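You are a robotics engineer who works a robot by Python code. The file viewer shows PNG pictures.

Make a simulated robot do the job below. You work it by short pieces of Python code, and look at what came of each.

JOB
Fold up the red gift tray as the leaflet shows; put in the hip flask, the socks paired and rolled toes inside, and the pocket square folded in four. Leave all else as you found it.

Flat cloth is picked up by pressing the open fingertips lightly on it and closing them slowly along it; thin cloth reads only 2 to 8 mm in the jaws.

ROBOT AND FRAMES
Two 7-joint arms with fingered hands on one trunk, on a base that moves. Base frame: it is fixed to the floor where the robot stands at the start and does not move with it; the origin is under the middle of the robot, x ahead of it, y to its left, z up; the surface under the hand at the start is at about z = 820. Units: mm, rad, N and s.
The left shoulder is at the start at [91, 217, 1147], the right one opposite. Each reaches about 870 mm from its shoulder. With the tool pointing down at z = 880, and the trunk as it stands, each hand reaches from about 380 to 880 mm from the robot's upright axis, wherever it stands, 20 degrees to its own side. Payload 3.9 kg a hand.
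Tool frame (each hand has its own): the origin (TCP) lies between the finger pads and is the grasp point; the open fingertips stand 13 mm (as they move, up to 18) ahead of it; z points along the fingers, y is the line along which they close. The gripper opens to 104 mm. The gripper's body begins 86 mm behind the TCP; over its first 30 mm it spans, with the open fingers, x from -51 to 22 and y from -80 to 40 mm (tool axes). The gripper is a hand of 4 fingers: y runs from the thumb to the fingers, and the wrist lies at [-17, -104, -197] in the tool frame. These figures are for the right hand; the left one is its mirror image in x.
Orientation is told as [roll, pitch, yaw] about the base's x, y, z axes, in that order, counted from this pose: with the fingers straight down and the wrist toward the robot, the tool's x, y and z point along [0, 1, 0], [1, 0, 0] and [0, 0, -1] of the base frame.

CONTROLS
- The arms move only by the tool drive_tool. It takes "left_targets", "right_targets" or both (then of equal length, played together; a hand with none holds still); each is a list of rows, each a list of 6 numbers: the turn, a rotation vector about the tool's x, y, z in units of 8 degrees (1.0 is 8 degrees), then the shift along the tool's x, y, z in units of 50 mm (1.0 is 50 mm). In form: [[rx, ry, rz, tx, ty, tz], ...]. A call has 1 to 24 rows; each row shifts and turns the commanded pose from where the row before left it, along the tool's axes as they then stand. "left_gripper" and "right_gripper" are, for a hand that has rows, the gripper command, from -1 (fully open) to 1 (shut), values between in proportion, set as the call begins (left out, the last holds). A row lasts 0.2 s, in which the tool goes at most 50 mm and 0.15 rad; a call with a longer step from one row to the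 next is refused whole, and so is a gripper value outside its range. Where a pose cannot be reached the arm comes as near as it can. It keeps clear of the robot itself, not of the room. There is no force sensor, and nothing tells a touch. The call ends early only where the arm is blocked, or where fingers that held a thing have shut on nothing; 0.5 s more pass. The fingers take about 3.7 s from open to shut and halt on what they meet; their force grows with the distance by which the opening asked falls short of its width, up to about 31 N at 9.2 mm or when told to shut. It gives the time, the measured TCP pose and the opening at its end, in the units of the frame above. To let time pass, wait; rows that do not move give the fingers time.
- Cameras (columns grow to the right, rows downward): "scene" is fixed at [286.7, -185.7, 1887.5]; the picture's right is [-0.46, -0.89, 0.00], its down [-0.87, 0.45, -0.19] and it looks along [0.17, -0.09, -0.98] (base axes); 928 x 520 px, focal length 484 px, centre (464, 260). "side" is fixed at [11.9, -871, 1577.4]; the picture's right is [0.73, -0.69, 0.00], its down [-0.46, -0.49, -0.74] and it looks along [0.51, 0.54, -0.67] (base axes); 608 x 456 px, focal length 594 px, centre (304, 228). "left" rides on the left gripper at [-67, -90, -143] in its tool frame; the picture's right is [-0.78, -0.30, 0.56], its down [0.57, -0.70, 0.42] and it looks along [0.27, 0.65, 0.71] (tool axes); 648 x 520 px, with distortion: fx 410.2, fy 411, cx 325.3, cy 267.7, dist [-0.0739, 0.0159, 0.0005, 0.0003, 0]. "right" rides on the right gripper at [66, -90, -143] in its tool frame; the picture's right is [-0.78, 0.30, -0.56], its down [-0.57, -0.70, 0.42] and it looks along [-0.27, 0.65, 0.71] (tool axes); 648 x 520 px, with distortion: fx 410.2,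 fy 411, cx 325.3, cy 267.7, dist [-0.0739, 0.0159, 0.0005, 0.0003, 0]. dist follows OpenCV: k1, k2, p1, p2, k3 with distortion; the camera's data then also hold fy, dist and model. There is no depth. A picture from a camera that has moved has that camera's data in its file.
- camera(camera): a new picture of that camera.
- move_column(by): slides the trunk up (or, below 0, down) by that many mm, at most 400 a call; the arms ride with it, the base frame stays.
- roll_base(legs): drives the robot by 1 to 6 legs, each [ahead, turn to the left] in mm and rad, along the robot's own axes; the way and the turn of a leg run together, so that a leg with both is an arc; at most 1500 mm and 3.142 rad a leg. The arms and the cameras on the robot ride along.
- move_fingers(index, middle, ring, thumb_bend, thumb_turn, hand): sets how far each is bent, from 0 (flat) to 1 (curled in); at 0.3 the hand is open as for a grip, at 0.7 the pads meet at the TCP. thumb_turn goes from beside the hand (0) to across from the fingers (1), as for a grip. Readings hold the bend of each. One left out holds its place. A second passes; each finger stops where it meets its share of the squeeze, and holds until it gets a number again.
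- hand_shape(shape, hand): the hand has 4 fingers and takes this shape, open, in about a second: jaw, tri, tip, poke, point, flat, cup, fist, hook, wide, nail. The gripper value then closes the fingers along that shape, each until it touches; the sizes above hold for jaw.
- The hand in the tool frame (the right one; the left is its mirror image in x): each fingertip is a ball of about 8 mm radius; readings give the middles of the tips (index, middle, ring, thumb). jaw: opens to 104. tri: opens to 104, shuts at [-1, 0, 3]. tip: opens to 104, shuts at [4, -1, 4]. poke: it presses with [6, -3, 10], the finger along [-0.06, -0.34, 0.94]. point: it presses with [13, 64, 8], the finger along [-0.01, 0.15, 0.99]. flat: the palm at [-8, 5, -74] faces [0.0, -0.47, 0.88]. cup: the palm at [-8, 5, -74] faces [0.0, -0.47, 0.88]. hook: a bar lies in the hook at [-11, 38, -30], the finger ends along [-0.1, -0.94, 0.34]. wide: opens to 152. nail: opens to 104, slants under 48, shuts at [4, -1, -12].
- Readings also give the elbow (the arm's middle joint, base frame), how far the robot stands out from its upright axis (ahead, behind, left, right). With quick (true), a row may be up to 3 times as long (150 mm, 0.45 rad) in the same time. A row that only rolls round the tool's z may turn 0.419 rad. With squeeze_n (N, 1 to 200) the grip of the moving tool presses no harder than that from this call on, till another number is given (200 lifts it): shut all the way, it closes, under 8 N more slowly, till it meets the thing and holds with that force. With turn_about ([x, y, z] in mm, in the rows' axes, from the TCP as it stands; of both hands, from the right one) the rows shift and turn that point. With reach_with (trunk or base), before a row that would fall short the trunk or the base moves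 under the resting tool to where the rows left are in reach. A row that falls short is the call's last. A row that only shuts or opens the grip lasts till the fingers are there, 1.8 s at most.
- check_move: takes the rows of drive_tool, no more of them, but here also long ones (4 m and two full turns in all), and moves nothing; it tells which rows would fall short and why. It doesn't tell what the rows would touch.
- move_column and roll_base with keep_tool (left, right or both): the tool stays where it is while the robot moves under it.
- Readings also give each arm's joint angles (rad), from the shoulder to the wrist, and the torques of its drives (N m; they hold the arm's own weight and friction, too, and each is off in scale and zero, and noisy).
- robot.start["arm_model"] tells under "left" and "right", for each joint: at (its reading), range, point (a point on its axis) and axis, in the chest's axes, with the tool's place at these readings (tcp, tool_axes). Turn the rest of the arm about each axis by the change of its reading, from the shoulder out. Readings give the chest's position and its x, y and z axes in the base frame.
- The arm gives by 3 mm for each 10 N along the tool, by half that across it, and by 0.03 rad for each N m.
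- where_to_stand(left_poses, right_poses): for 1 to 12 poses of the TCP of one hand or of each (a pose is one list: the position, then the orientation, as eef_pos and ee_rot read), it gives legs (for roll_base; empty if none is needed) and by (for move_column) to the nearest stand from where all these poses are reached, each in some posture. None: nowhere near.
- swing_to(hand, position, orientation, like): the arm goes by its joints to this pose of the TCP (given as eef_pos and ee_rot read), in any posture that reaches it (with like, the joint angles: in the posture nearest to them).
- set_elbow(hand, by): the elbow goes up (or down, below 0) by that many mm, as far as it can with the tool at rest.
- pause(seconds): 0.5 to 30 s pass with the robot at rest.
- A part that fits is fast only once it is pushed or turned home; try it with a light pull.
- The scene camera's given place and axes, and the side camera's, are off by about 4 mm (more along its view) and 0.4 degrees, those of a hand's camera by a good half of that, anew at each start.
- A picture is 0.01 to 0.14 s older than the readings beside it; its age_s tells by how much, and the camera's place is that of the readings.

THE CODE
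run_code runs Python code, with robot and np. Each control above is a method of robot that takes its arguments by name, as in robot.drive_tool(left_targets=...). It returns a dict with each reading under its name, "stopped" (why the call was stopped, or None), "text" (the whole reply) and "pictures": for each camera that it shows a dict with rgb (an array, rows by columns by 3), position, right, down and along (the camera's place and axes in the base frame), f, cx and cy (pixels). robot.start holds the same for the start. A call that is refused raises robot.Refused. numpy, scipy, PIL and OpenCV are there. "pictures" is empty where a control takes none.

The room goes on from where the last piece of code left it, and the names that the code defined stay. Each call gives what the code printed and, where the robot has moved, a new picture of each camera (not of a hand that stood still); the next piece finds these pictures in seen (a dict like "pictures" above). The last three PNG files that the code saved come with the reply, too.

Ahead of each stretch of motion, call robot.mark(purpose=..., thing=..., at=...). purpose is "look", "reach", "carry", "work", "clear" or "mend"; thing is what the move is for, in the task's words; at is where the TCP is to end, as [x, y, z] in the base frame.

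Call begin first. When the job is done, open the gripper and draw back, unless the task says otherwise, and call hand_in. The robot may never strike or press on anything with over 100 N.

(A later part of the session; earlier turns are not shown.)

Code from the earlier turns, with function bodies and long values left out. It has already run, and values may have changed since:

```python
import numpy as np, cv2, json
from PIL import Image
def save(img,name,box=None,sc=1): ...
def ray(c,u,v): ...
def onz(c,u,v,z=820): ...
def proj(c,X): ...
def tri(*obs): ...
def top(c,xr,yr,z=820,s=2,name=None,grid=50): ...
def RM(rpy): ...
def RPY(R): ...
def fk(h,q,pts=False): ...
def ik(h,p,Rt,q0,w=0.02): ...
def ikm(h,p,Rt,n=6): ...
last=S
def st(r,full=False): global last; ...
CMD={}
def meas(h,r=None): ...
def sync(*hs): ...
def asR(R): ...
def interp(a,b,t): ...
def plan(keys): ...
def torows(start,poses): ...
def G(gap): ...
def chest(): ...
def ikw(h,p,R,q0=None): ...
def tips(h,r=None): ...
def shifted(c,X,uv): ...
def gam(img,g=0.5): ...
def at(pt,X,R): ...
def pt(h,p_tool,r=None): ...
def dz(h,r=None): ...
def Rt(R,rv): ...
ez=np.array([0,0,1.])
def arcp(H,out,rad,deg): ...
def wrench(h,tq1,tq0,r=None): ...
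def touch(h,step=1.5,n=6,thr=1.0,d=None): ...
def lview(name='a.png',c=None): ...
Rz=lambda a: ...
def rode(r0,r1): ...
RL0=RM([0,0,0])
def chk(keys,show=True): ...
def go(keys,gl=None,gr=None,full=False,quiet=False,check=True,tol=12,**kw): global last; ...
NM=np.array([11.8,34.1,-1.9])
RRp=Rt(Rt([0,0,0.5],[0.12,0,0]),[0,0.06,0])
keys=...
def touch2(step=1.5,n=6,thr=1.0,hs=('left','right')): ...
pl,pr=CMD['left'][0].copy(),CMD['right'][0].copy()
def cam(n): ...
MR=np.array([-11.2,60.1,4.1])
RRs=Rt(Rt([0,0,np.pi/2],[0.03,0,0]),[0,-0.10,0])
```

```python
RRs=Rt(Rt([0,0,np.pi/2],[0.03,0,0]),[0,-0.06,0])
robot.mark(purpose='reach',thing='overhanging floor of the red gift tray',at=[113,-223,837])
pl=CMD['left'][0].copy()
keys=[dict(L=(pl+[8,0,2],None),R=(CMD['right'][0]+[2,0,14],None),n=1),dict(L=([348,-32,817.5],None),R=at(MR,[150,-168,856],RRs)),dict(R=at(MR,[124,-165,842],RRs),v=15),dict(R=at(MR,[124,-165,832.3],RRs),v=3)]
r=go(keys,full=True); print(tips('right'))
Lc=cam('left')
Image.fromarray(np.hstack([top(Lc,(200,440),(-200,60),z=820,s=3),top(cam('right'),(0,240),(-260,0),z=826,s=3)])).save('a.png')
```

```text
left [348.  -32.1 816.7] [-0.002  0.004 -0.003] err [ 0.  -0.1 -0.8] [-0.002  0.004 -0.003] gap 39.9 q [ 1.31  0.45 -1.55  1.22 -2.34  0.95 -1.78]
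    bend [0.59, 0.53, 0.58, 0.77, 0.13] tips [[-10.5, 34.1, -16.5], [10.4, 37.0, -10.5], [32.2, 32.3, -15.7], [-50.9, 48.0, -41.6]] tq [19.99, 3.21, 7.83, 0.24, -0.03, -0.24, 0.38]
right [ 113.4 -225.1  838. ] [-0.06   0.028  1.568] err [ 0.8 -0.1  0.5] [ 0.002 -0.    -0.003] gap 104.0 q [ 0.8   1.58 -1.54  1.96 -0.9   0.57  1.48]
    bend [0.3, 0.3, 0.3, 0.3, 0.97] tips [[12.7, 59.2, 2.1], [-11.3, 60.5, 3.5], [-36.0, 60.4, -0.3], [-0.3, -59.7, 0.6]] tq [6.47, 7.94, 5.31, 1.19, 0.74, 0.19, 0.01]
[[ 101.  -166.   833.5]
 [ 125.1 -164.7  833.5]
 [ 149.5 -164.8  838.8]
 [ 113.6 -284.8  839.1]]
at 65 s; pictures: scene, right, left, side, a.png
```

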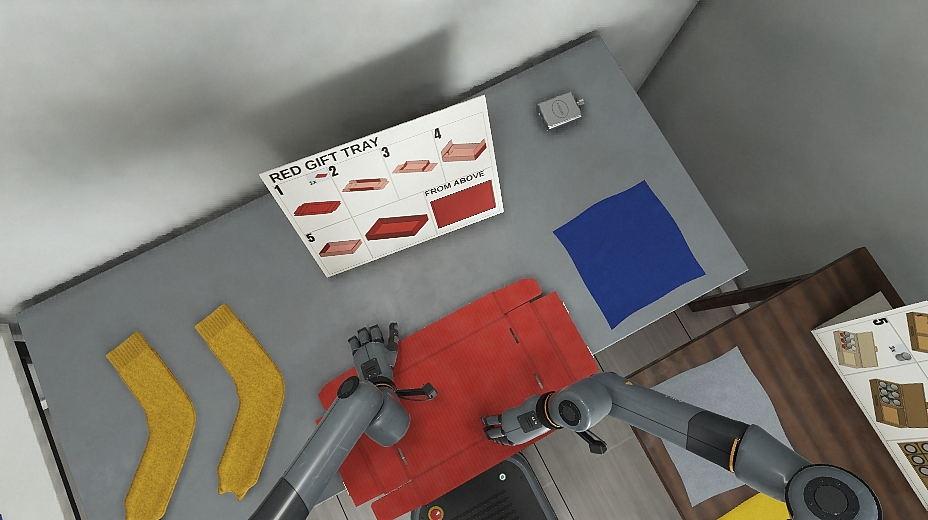

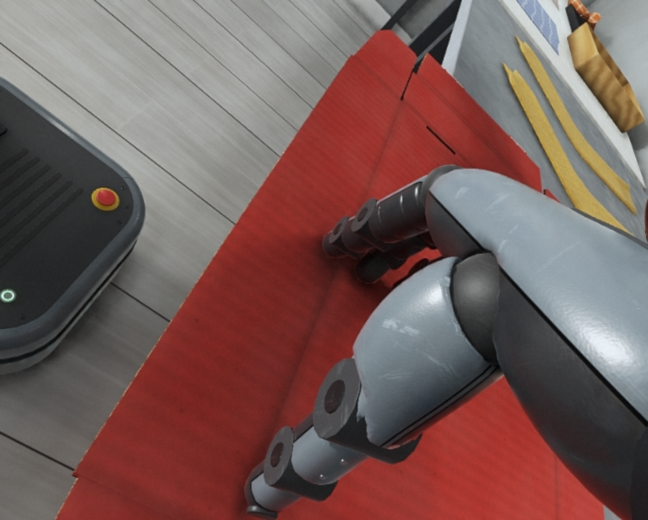

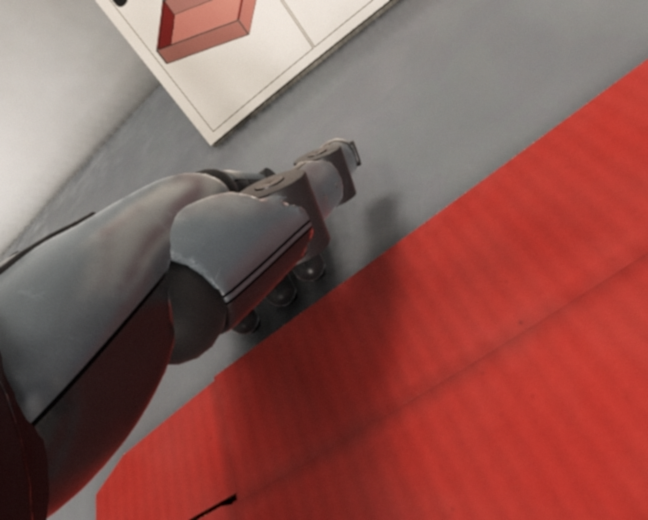

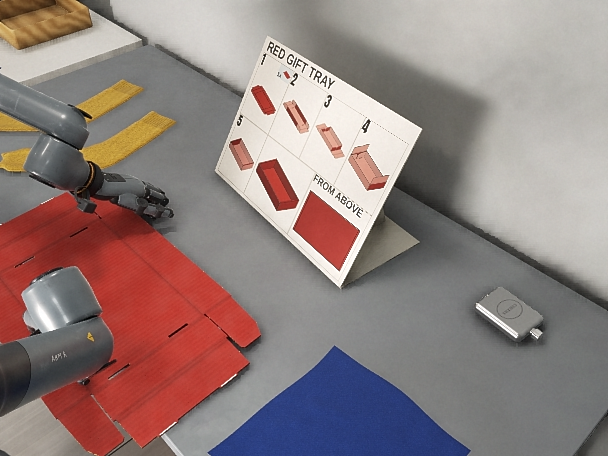

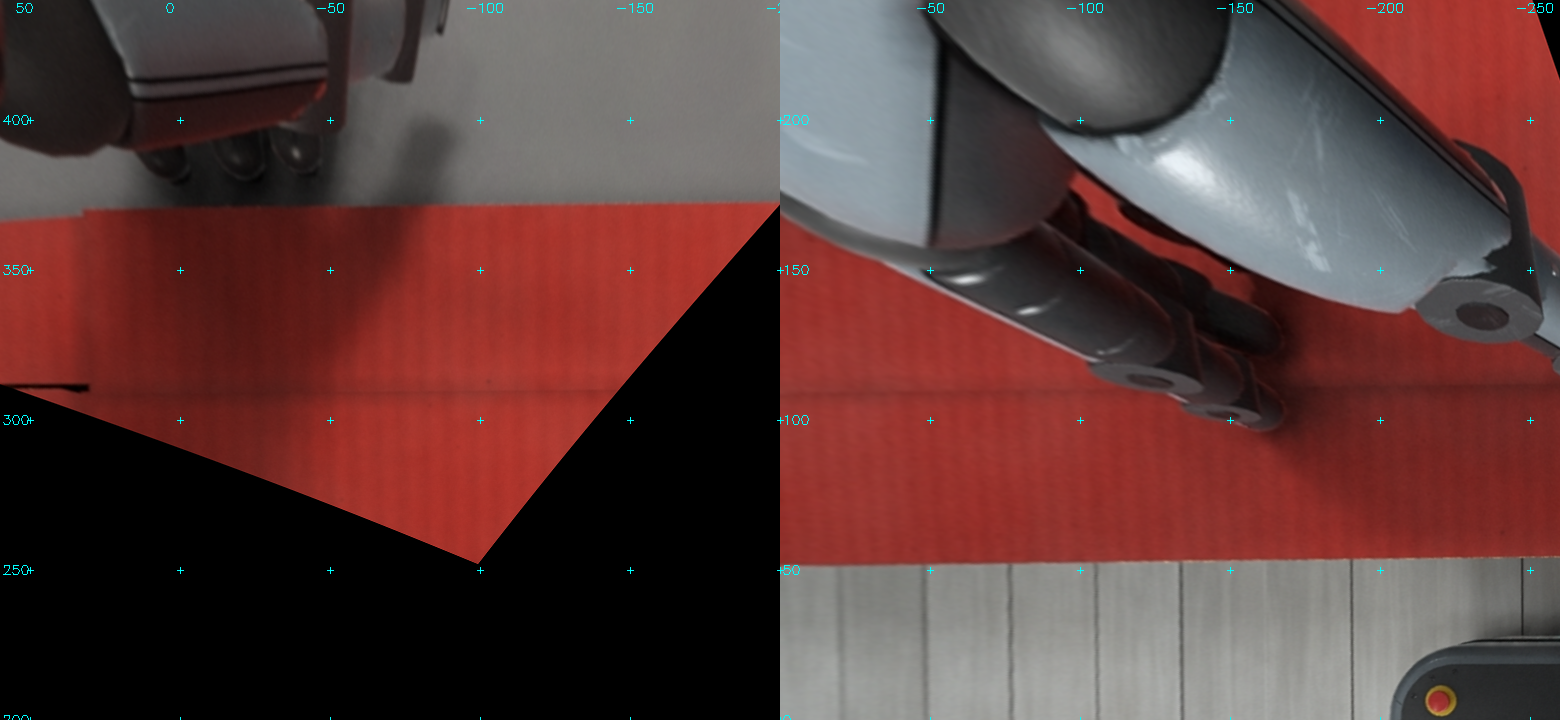

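```python
robot.mark(purpose='work',thing='red gift tray blank, rocked on the table edge',at=[113,-225,835])
r=go([dict(R=(CMD['right'][0]-[0,0,2.7],None),n=2)],full=True); print(tips('right'))
Lc=cam('left')
Image.fromarray(np.hstack([top(Lc,(200,440),(-200,60),z=820,s=3),top(Lc,(200,440),(-200,60),z=845,s=3)])).save('a.png')
```

```text
right [ 113.3 -225.2  835.6] [-0.061  0.028  1.567] err [ 0.7 -0.2  0.8] [ 0.002 -0.001 -0.004] gap 104.0 q [ 0.8   1.57 -1.54  1.95 -0.9   0.56  1.48]
    bend [0.3, 0.3, 0.3, 0.3, 0.97] tips [[12.7, 59.2, 2.1], [-11.3, 60.5, 3.5], [-36.0, 60.4, -0.3], [-0.3, -59.7, 0.6]] tq [6.38, 6.94, 5.54, 0.99, 0.71, -0.05, 0.06]
[[ 101.  -166.1  831.1]
 [ 125.  -164.8  831.1]
 [ 149.4 -164.9  836.4]
 [ 113.4 -284.9  836.7]]
at 65 s; pictures: scene, side, a.png
```

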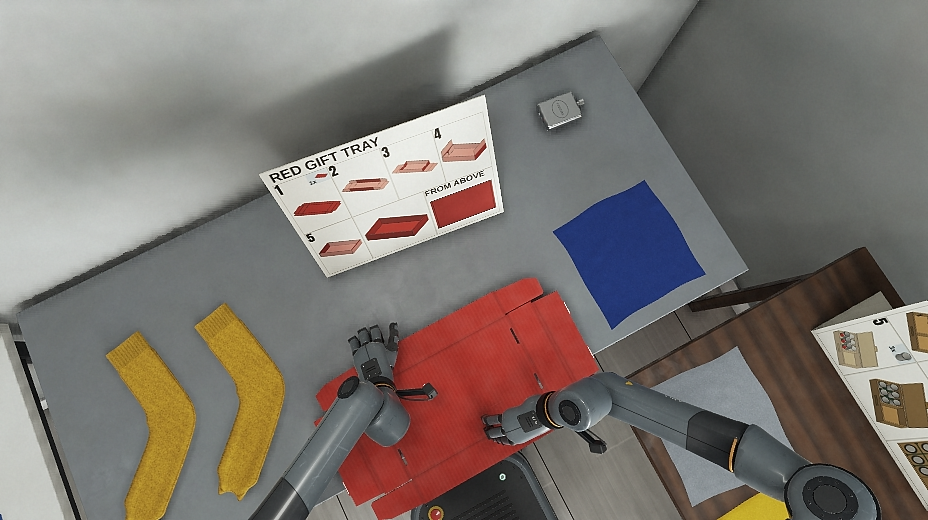

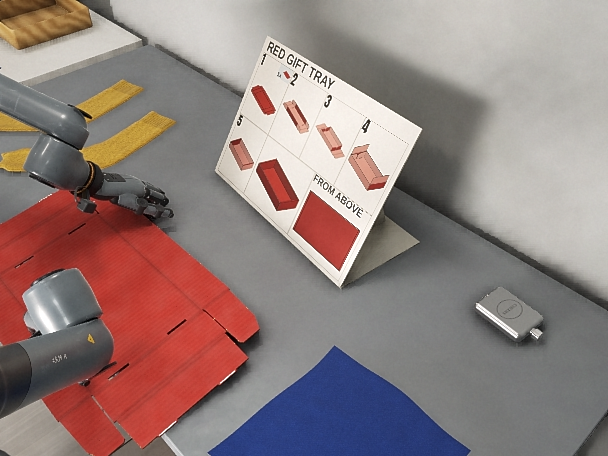

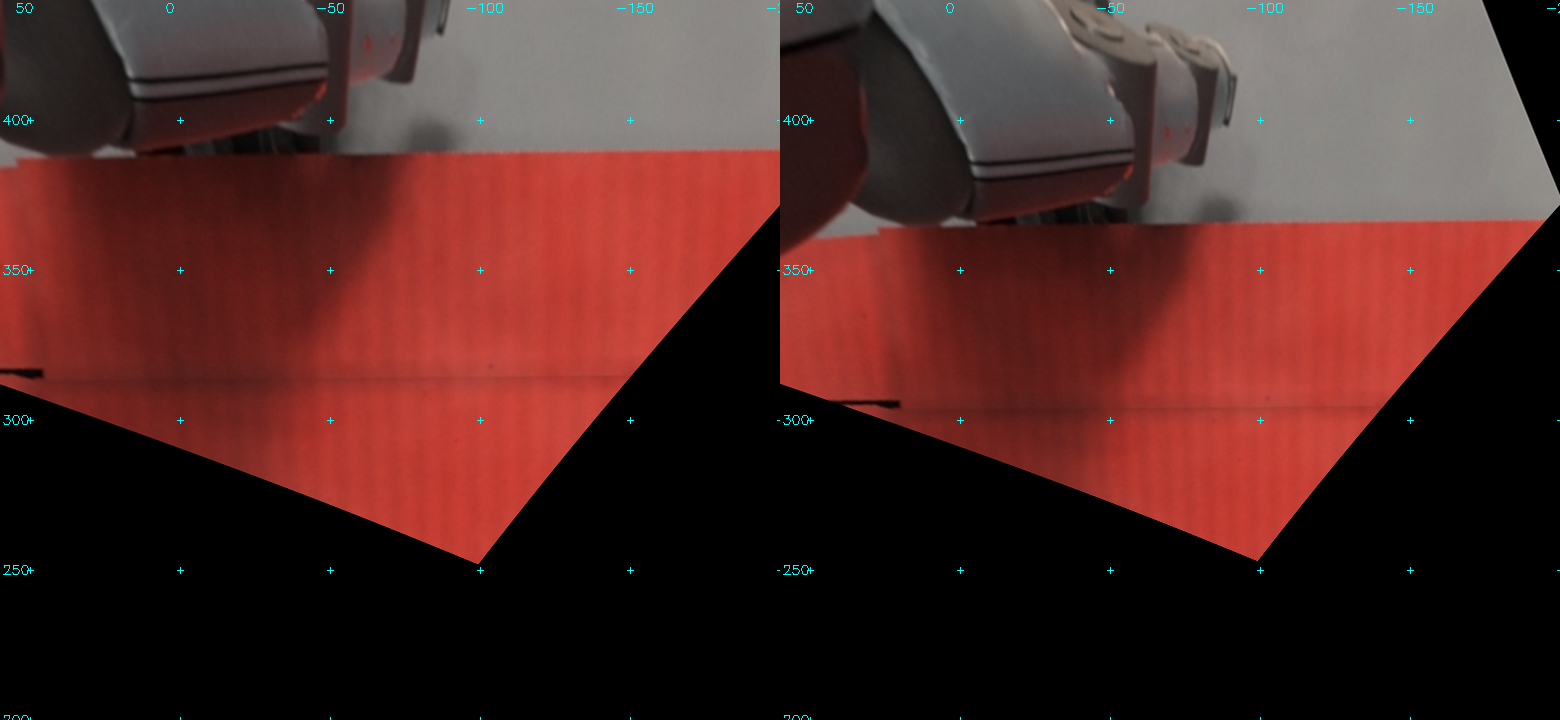

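```python
robot.mark(purpose='work',thing='far long wall of the red gift tray',at=[324,-32,818])
r=go([dict(L=([324.5,-32,817.8],None),v=7)])
RRh=Rt([0,0,np.pi/2],[-0.012,0,0])
robot.mark(purpose='reach',thing='floor of the red gift tray',at=[205,-222,835])
r=go([dict(R=(CMD['right'][0]+[4,0,8],None),n=2),dict(R=([150,-223,854],RRh),v=25),dict(R=([205,-222,856],RRh),v=25),dict(R=([205,-222,836],RRh),v=6)],full=True)
print(tips('left'))
```

```text
left [324.5 -32.5 817. ] [-0.002  0.004 -0.003] err [ 0.  -0.5 -0.8] [-0.002  0.004 -0.003] gap 39.9 q [ 1.31  0.48 -1.57  1.32 -2.37  1.   -1.7 ]
right [ 205.3 -221.8  841. ] [-0.003 -0.028  1.571] err [0.3 0.2 5. ] [ 0.016 -0.003  0.   ] gap 103.3 q [ 0.88  1.34 -1.47  1.59 -0.77  0.8   1.44]
    bend [0.3, 0.3, 0.3, 0.3, 0.97] tips [[12.7, 59.2, 2.1], [-11.1, 59.8, 2.9], [-36.0, 60.4, -0.3], [-0.3, -59.7, 0.6]] tq [6.7, 6.93, 3.76, -0.16, -0.09, -0.41, 0.07]
[[ 3.588e+02 -4.280e+01  8.330e+02]
 [ 3.626e+02 -2.130e+01  8.259e+02]
 [ 3.571e+02 -1.000e-01  8.321e+02]
 [ 3.727e+02 -8.320e+01  8.581e+02]]
at 69 s; pictures: scene, right, left, side
```

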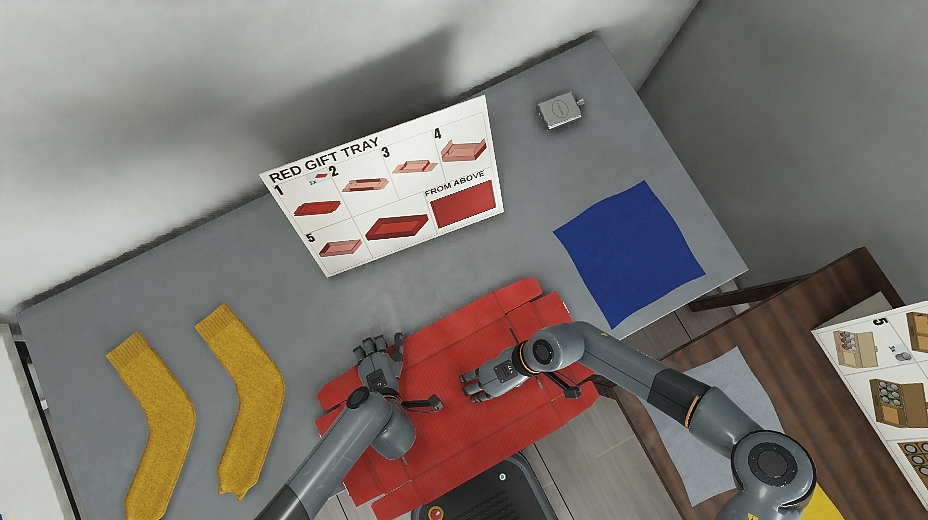

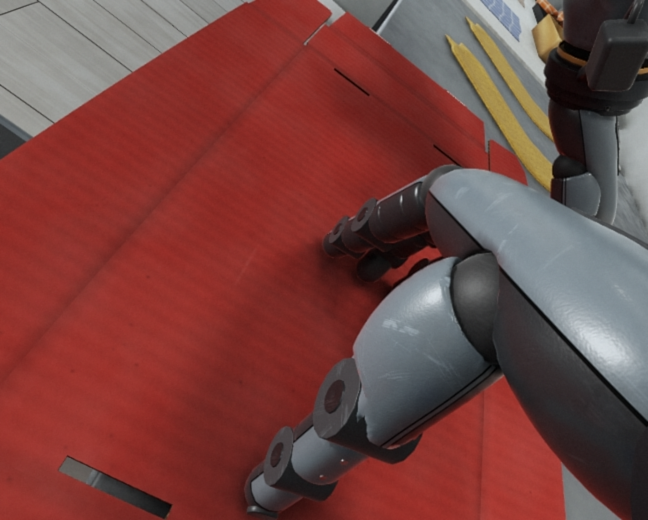

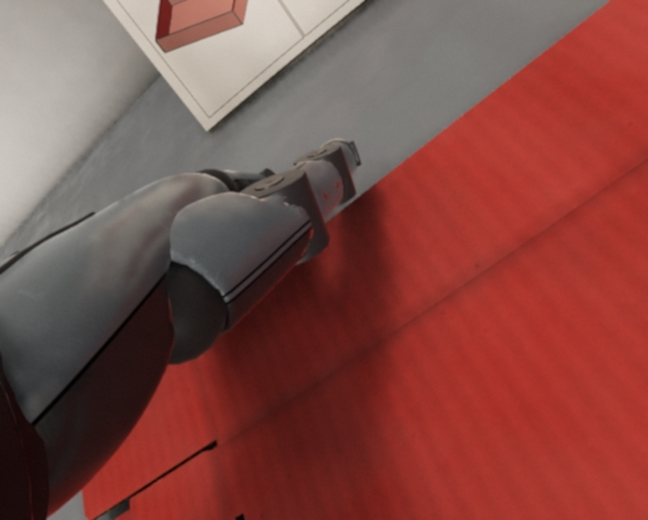

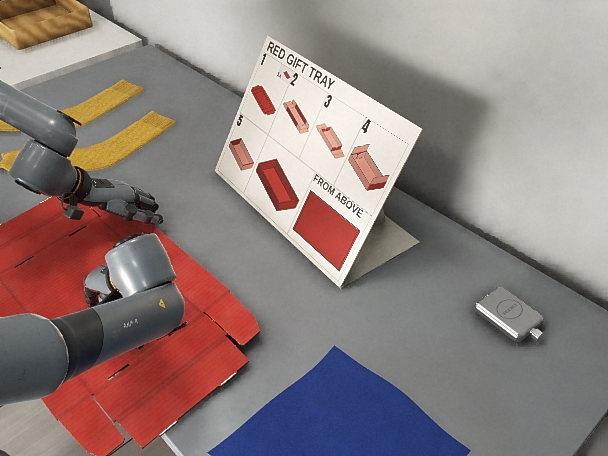

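```python
Lc=seen['left']
Image.fromarray(np.hstack([top(Lc,(200,440),(-200,60),z=820,s=3),top(Lc,(200,440),(-200,60),z=832,s=3)])).save('a.png')
st(last,True)
print(wrench('right',last['right_joint torques'],[9.3,7.3,6.3,0.3,0.9,0.3,0.05]))
print(wrench('left',last['left_joint torques'],[19.3,3.1,7.9,0.4,0.0,-0.26,0.38]))
save(seen['side']['rgb'],'b.png',(0,170,290,456),4)
```

```text
left [324.6 -32.2 816.6] [-0.002  0.005 -0.003] hook gap 39.9 q [ 1.31  0.48 -1.57  1.32 -2.37  1.   -1.7 ]
    bend [0.59, 0.53, 0.58, 0.77, 0.13] tips [[-10.5, 34.1, -16.5], [11.0, 37.9, -9.5], [32.2, 32.3, -15.7], [-50.9, 48.0, -41.6]] tq [20.05, 2.94, 8.47, 1.03, 0.24, -0.36, 0.33] elb [105.1, 263.1, 1179.1]
right [ 205.3 -221.8  841. ] [-0.003 -0.028  1.571] jaw gap 103.3 q [ 0.88  1.34 -1.47  1.59 -0.77  0.8   1.44]
    bend [0.3, 0.3, 0.3, 0.3, 0.97] tips [[12.7, 59.2, 2.1], [-11.1, 59.8, 2.9], [-36.0, 60.4, -0.3], [-0.3, -59.7, 0.6]] tq [6.7, 6.93, 3.76, -0.16, -0.09, -0.41, 0.07] elb [-42.0, -476.1, 1202.1]
base [-262.3, -3.5, 0.004] chest [-265.1, -1.2, 1228.4] t 69.1
[-1.6 -0.3  8.7]
[ 1.6 -0.  -2.5]
at 69 s; pictures: a.png, b.png
```

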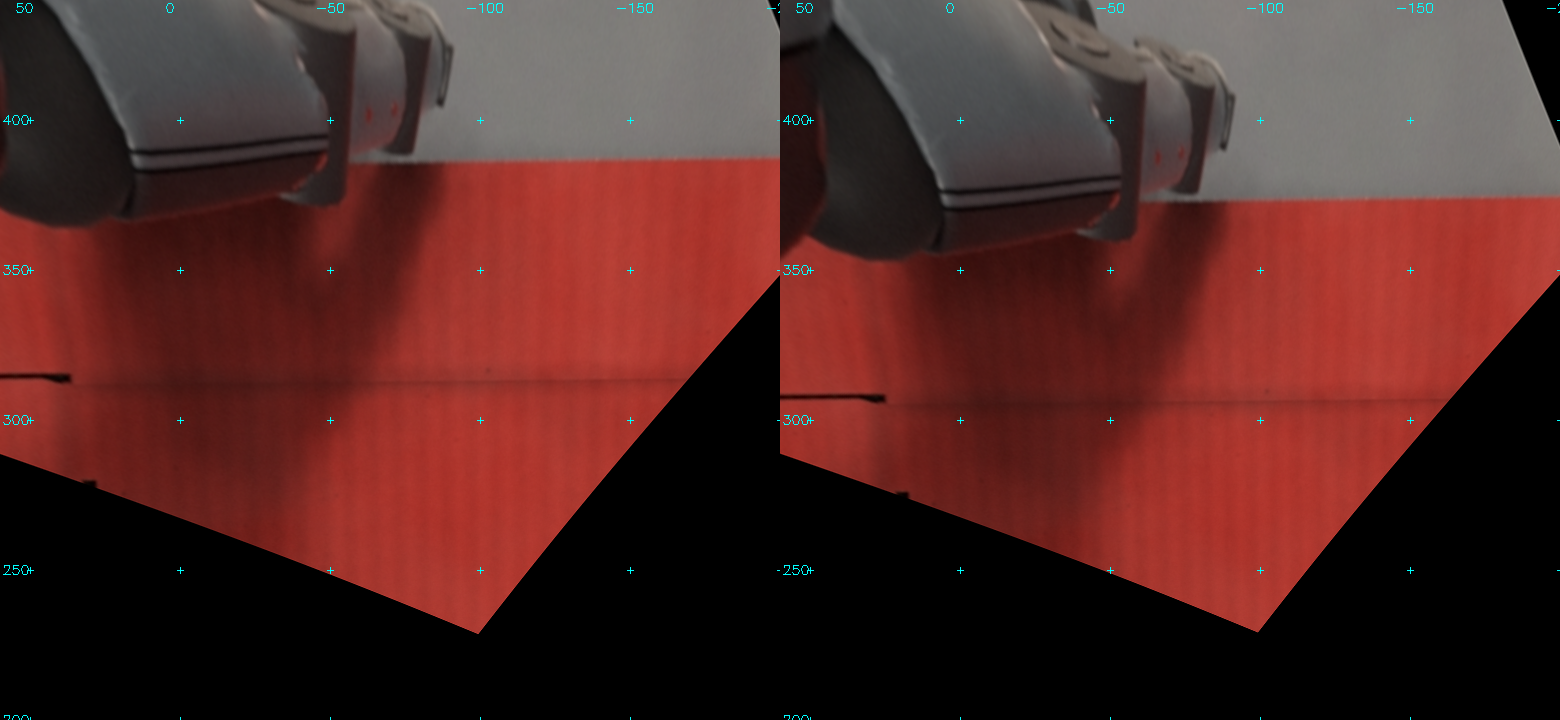

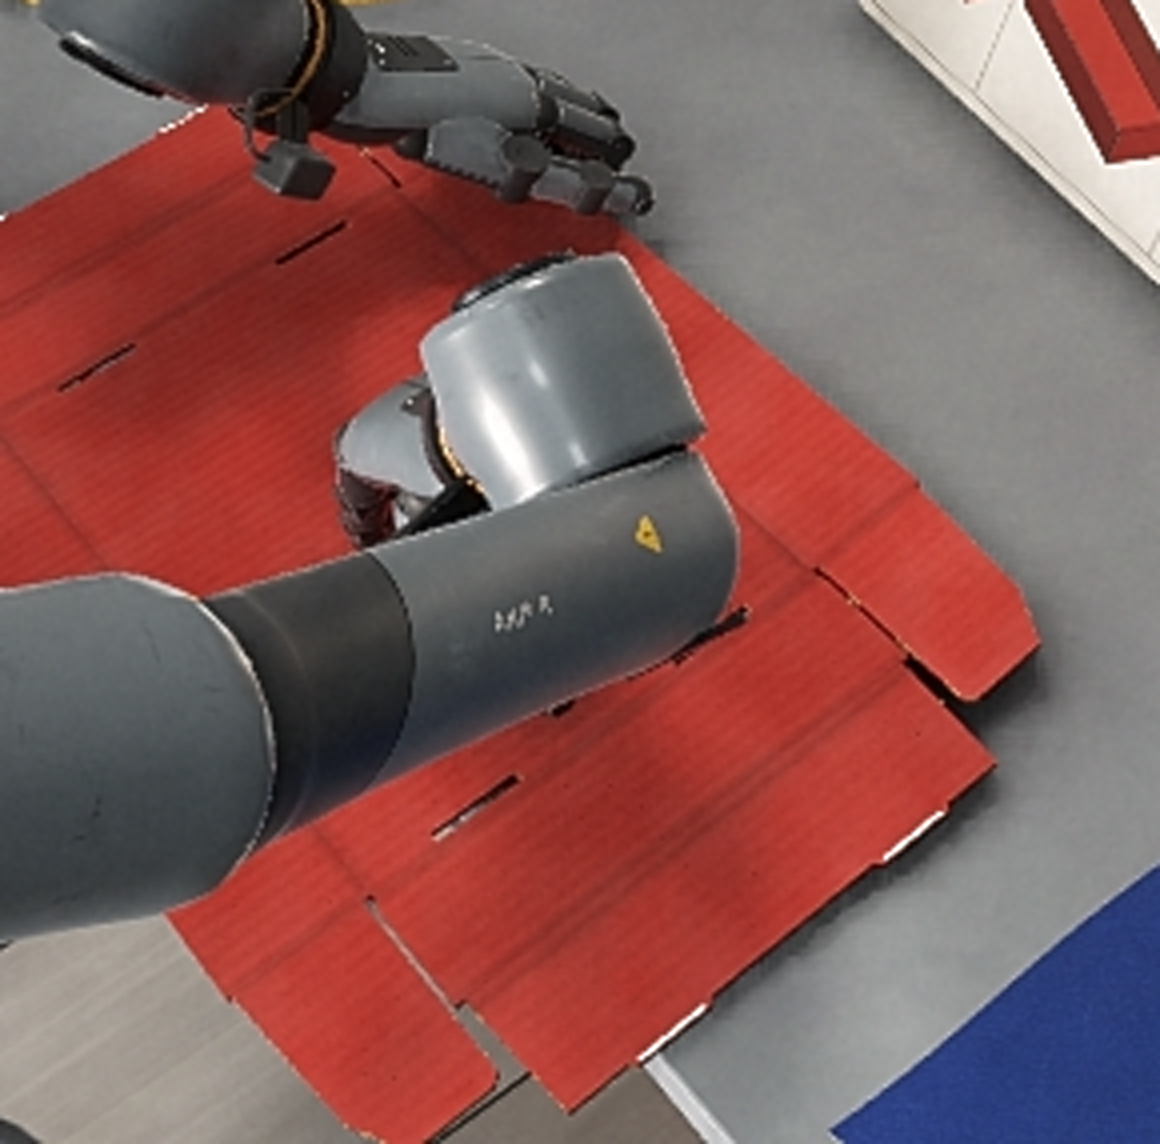

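```python
robot.mark(purpose='work',thing='floor of the red gift tray, held down',at=[205,-222,837])
TQR=[9.3,7.3,6.3,0.3,0.9,0.3,0.05]; TQL=[19.3,3.1,7.9,0.4,0.0,-0.26,0.38]
r=go([dict(R=([205,-222,830],RRh),v=2)],full=True)
print(wrench('right',last['right_joint torques'],TQR),wrench('left',last['left_joint torques'],TQL),last['left_fingertips'],last['left_eef_pos'])
Lc=cam('left')
Image.fromarray(np.hstack([top(Lc,(200,440),(-200,60),z=820,s=3),top(Lc,(200,440),(-200,60),z=840,s=3)])).save('a.png')
```

```text
right [ 205.4 -221.4  839. ] [-0.008 -0.039  1.571] err [0.4 0.6 9. ] [ 0.027 -0.008 -0.   ] gap 103.3 q [ 0.87  1.33 -1.47  1.58 -0.76  0.8   1.43]
    bend [0.3, 0.3, 0.3, 0.3, 0.98] tips [[12.7, 59.2, 2.1], [-11.4, 59.0, 3.9], [-36.0, 60.4, -0.3], [-0.3, -59.7, 0.6]] tq [5.37, 5.48, 1.8, -0.84, -0.96, -1.51, -0.08]
[-5.4 -2.3 18.2] [ 2.1  0.3 -2.5] [[-10.5, 34.1, -16.5], [11.0, 37.9, -9.5], [32.2, 32.3, -15.7], [-50.9, 48.0, -41.6]] [324.1, -32.2, 816.9]
at 70 s; pictures: scene, side, a.png
```

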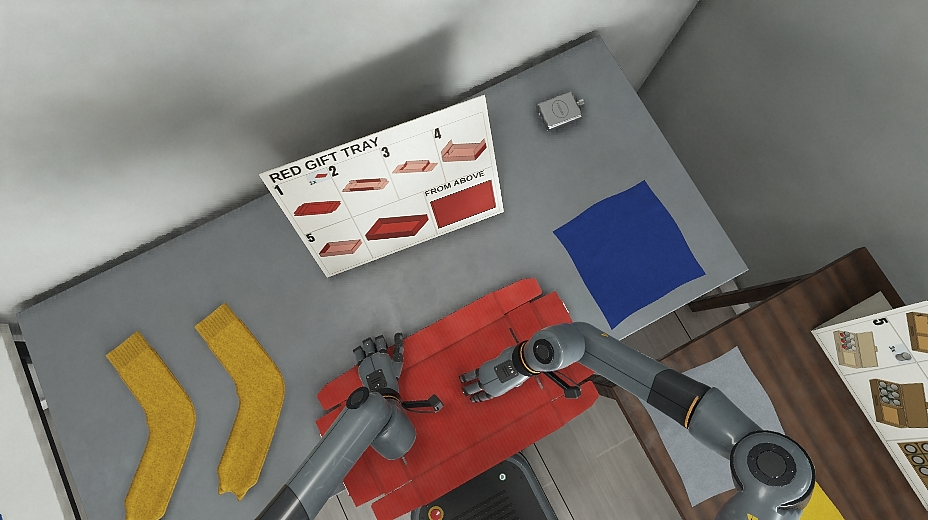

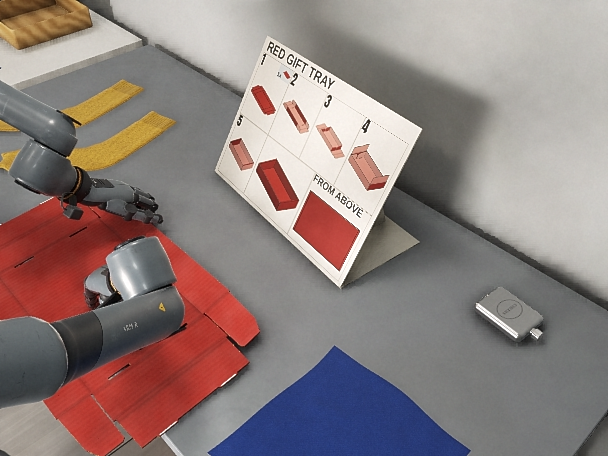

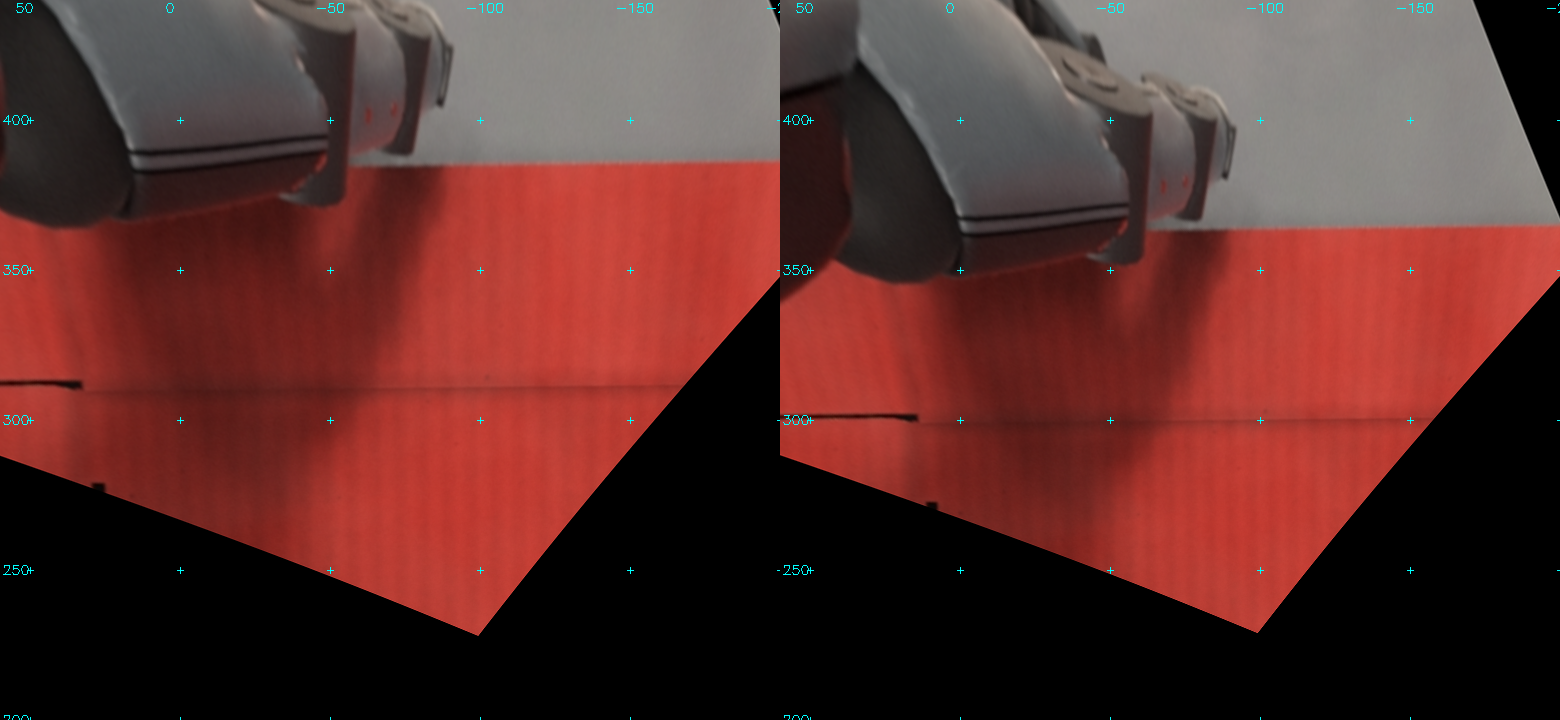

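```python
def wrench(h,tq1,tq0,r=None,ptool=(0,0,0)):
    r=r or last; p,R,Pn,Ax=fk(h,r[h+'_joint angles'],True); c,A=chest()
    J=np.cross(Ax,p+R@np.array(ptool,float)-Pn)/1000
    w=np.array([1,1,1,1,3,3,3.]); d=-(np.array(tq1)-np.array(tq0))*w; F=np.linalg.lstsq(J*w[:,None],d,rcond=None)[0]
    return (A@F).round(1),round(float(np.linalg.norm((J*w[:,None])@F-d)),2)
for yy in (0,30,60): print(yy,wrench('right',last['right_joint torques'],TQR,ptool=(-11,yy,10)))
RRh=Rt([0,0,np.pi/2],[0.0,0,0])
robot.mark(purpose='work',thing='floor of the red gift tray, held down near the far crease',at=[237,-195,838])
r=go([dict(R=([207,-221,850],RRh),v=8),dict(R=([237,-195,855],RRh),v=20)],full=True)
TQR=r['right_joint torques']; TQL=r['left_joint torques']
La=cam('left')
r=go([dict(R=([237,-195,827],RRh),v=5)],full=True,tol=16)
print(wrench('right',last['right_joint torques'],TQR,ptool=(-11,50,10)),wrench('left',last['left_joint torques'],TQL,ptool=(10,34,-20)),last['left_fingertips'],last['left_eef_pos'])
Lc=cam('left')
Image.fromarray(np.hstack([top(La,(200,440),(-200,60),z=820,s=3),top(Lc,(200,440),(-200,60),z=820,s=3)])).save('a.png')
```

```text
0 (array([-6. , -2.2, 18.4]), 1.92)
30 (array([-5.5, -3.2, 17.7]), 1.56)
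60 (array([-5. , -4. , 16.9]), 1.38)
right [ 237.9 -194.6  855.6] [ 0.003 -0.004  1.571] err [0.9 0.4 0.6] [0.004 0.003 0.   ] gap 97.0 q [ 1.01  1.24 -1.53  1.51 -0.79  0.83  1.55]
    bend [0.3, 0.3, 0.3, 0.35, 0.97] tips [[12.7, 59.2, 2.1], [-11.2, 59.7, 3.6], [-36.0, 60.4, -0.3], [-0.3, -59.7, 0.6]] tq [10.24, 7.49, 7.29, 0.42, 1.0, 0.13, 0.05]
right [ 238.8 -193.8  837.1] [-0.012 -0.035  1.571] err [ 1.8  1.2 10.1] [ 0.035 -0.012 -0.   ] gap 96.8 q [ 0.95  1.21 -1.51  1.47 -0.76  0.81  1.47]
    bend [0.3, 0.31, 0.3, 0.35, 0.97] tips [[12.7, 59.2, 2.1], [-11.3, 58.5, 4.3], [-36.0, 60.4, -0.3], [0.7, -60.3, 1.0]] tq [5.25, 4.35, 0.98, -0.59, -1.13, -0.68, -0.06]
(array([-2.3, -4.1, 17.5]), 1.31) (array([ 2.5,  0.5, -5.1]), 0.53) [[-9.4, 33.8, -15.1], [11.2, 39.5, -11.3], [33.6, 31.8, -15.8], [-50.9, 48.0, -41.6]] [324.0, -32.0, 816.3]
at 74 s; pictures: scene, right, side, a.png
```

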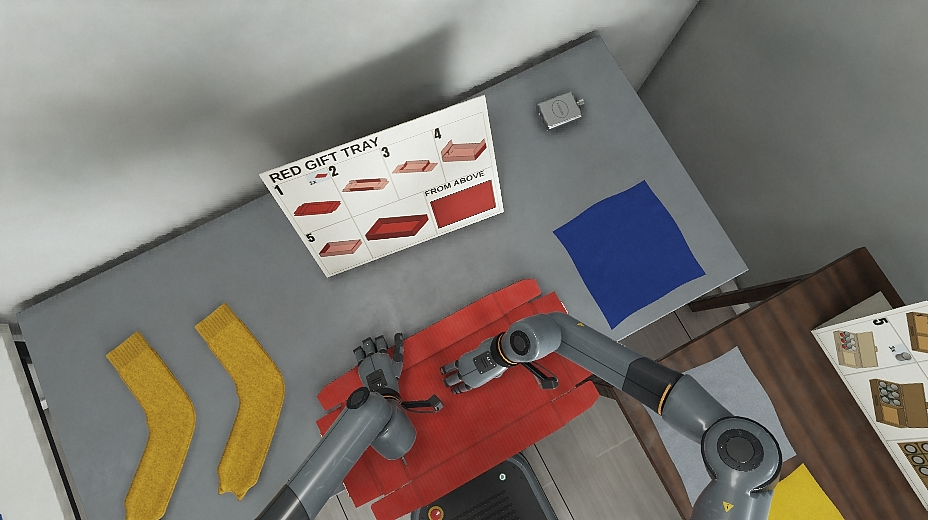

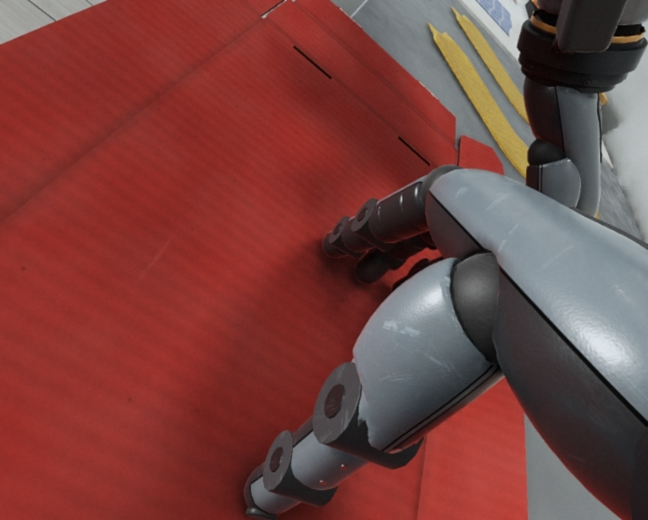

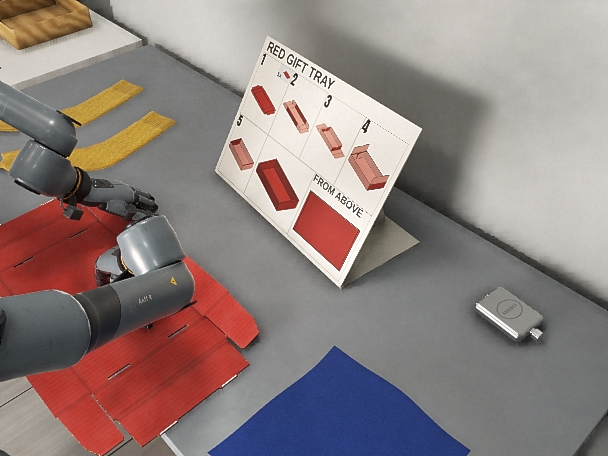

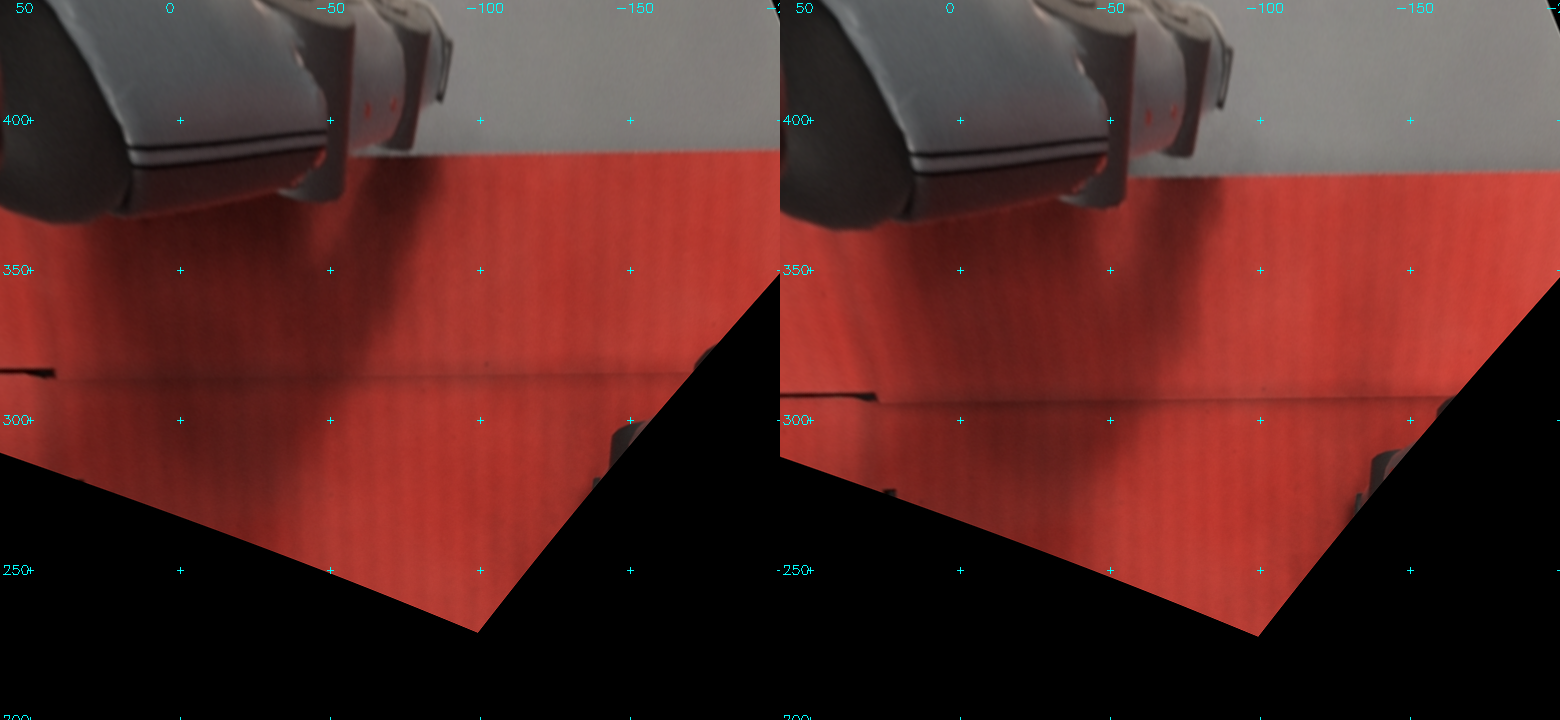

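```python
ex=np.array([1.,0,0]); ey=np.array([0,1.,0])
BI=np.array([-10,34,-16.])
def wallpt(H,out,th,s,n=8.): 
    a=np.radians(th); return np.array(H,float)+s*(np.cos(a)*out+np.sin(a)*ez)+n*(np.sin(a)*out-np.cos(a)*ez)
Hf=np.array([306.5,-42,819.5])
RRh=Rt([0,0,np.pi/2],[0.03,0,0])
robot.mark(purpose='work',thing='far long wall of the red gift tray',at=[300,-32,845])
keys=[dict(R=([237,-195,825],RRh),L=at(BI,wallpt(Hf,ex,24,52),RL0))]+[dict(L=at(BI,wallpt(Hf,ex,t,s),RL0)) for t,s in ((30,51.5),(37,50.5),(44,49.5),(51,48.5),(58,47.5),(65,47))]
r=go(keys,full=True,tol=18)
print(wrench('right',last['right_joint torques'],TQR,ptool=(-11,50,10)),wrench('left',last['left_joint torques'],TQL,ptool=(10,34,-20)))
Lc=cam('left')
top(Lc,(200,440),(-200,60),z=820,s=4,name='a.png');
```

```text
left [301.6 -30.  841.4] [-0.007  0.005  0.002] err [ 2.   2.  -1.3] [-0.007  0.005  0.002] gap 39.9 q [ 1.35  0.55 -1.57  1.47 -2.36  1.06 -1.64]
    bend [0.6, 0.53, 0.58, 0.77, 0.13] tips [[-10.3, 33.5, -16.6], [11.3, 37.0, -10.1], [32.9, 32.2, -15.8], [-50.9, 48.0, -41.6]] tq [20.11, -0.27, 9.7, 3.39, 1.1, -0.78, 0.27]
right [ 238.4 -193.3  837.2] [-0.01  -0.019  1.576] err [ 1.4  1.7 12.2] [ 0.049 -0.01   0.005] gap 104.0 q [ 0.96  1.2  -1.52  1.47 -0.78  0.81  1.49]
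    bend [0.3, 0.3, 0.3, 0.3, 0.97] tips [[12.7, 59.2, 2.1], [-11.4, 60.4, 3.6], [-36.0, 60.4, -0.3], [0.7, -60.3, 1.0]] tq [5.06, 3.97, 0.63, -1.39, -1.71, -2.01, 0.03]
(array([-7. , -5.9, 23.5]), 1.87) (array([ 7.8,  2.2, -5.9]), 0.21)
at 76 s; pictures: scene, right, left, side, a.png
```

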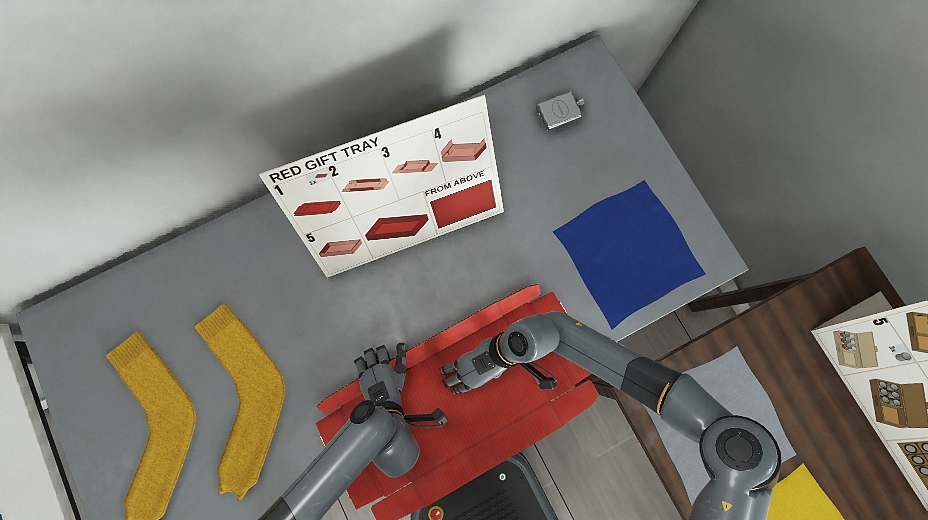

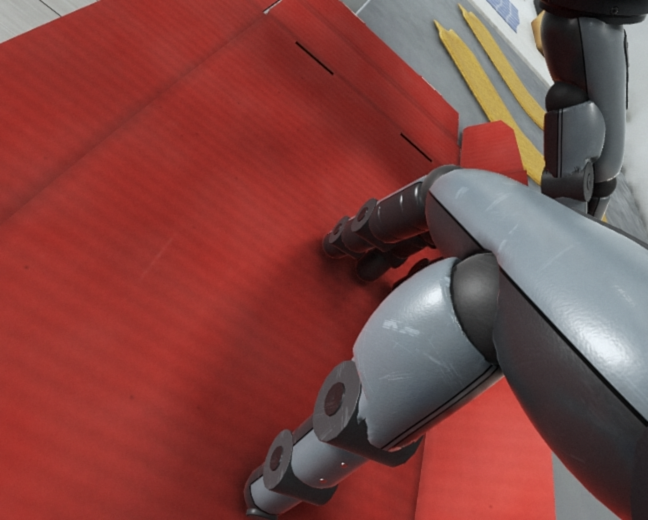

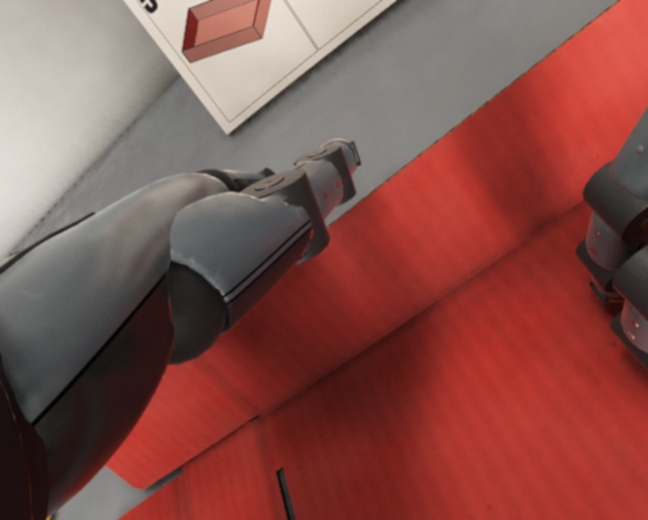

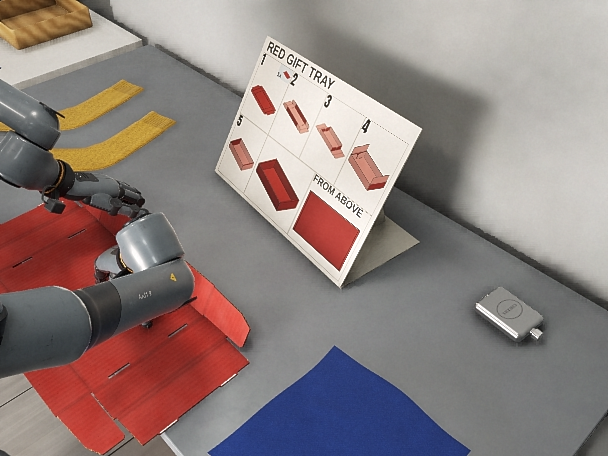

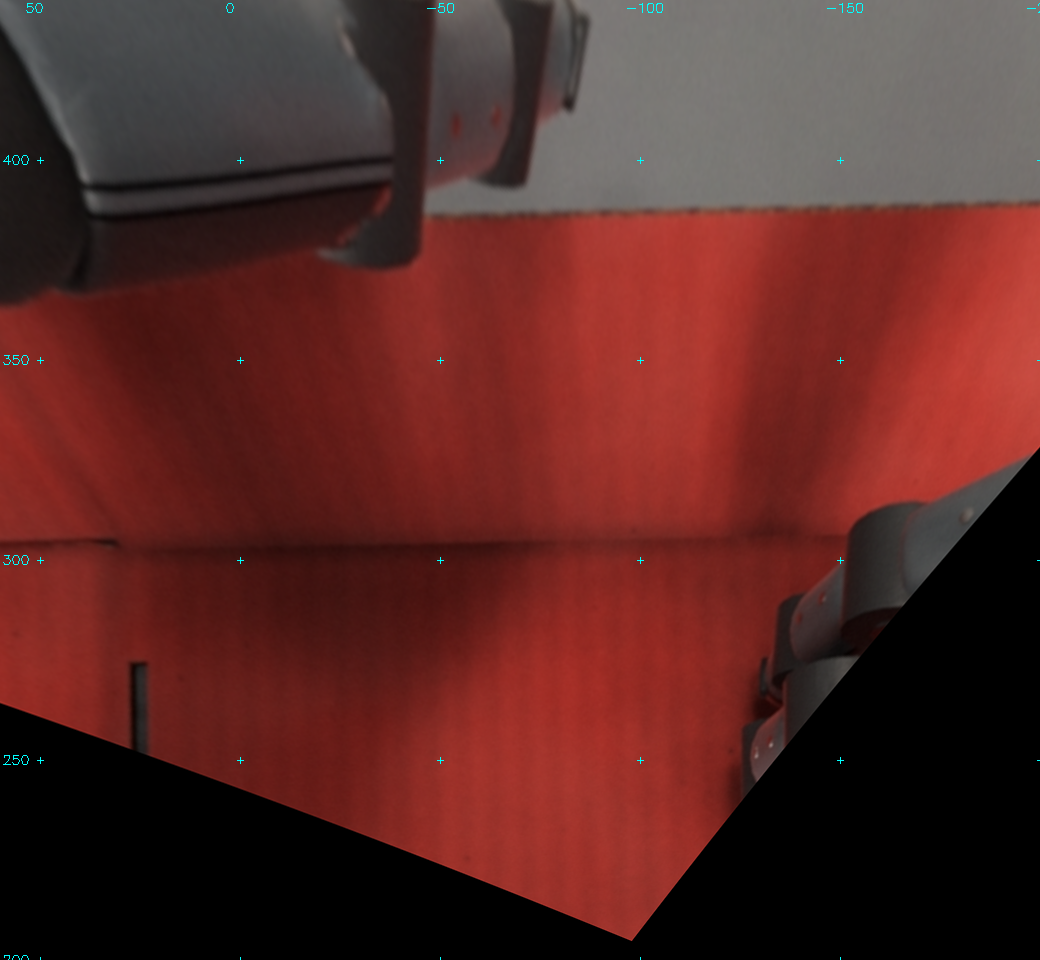

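```python
Hf=np.array([304,-42,819.5])
robot.mark(purpose='work',thing='far long wall of the red gift tray',at=[272,-32,851])
keys=[dict(R=([237,-195,822],Rt([0,0,np.pi/2],[0.04,0,0])),L=at(BI,wallpt(Hf,ex,68,47),RL0))]+[dict(L=at(BI,wallpt(Hf,ex,t,47),RL0)) for t in (76,84,92,100)]
r=go(keys,full=True,tol=22)
print(wrench('right',last['right_joint torques'],TQR,ptool=(-11,50,10)),wrench('left',last['left_joint torques'],TQL,ptool=(10,34,-20)))
Lc=cam('left')
top(Lc,(200,440),(-200,60),z=820,s=4,name='a.png');
```

```text
left [271.5 -30.9 851.3] [-0.007  0.    -0.002] err [1.8 1.1 0.1] [-0.007  0.    -0.002] gap 39.9 q [ 1.36  0.59 -1.57  1.6  -2.39  1.13 -1.57]
    bend [0.6, 0.53, 0.58, 0.77, 0.13] tips [[-9.5, 33.1, -16.1], [11.3, 37.0, -10.1], [32.6, 32.2, -14.7], [-50.9, 48.0, -41.6]] tq [18.43, -0.34, 8.86, 3.59, 1.32, -0.51, 0.29]
right [ 238.3 -193.2  837.2] [-0.018 -0.021  1.576] err [ 1.3  1.8 15.2] [ 0.061 -0.018  0.005] gap 104.0 q [ 0.96  1.21 -1.52  1.47 -0.78  0.8   1.48]
    bend [0.3, 0.3, 0.3, 0.3, 0.97] tips [[12.7, 59.2, 2.1], [-11.4, 60.4, 3.6], [-36.0, 60.4, -0.3], [0.7, -60.3, 1.0]] tq [3.52, 3.83, -1.05, -2.08, -2.5, -2.44, -0.07]
(array([-8.5, -6.1, 28.9]), 2.28) (array([ 8.9,  1.1, -4.2]), 0.69)
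at 77 s; pictures: scene, left, side, a.png
```

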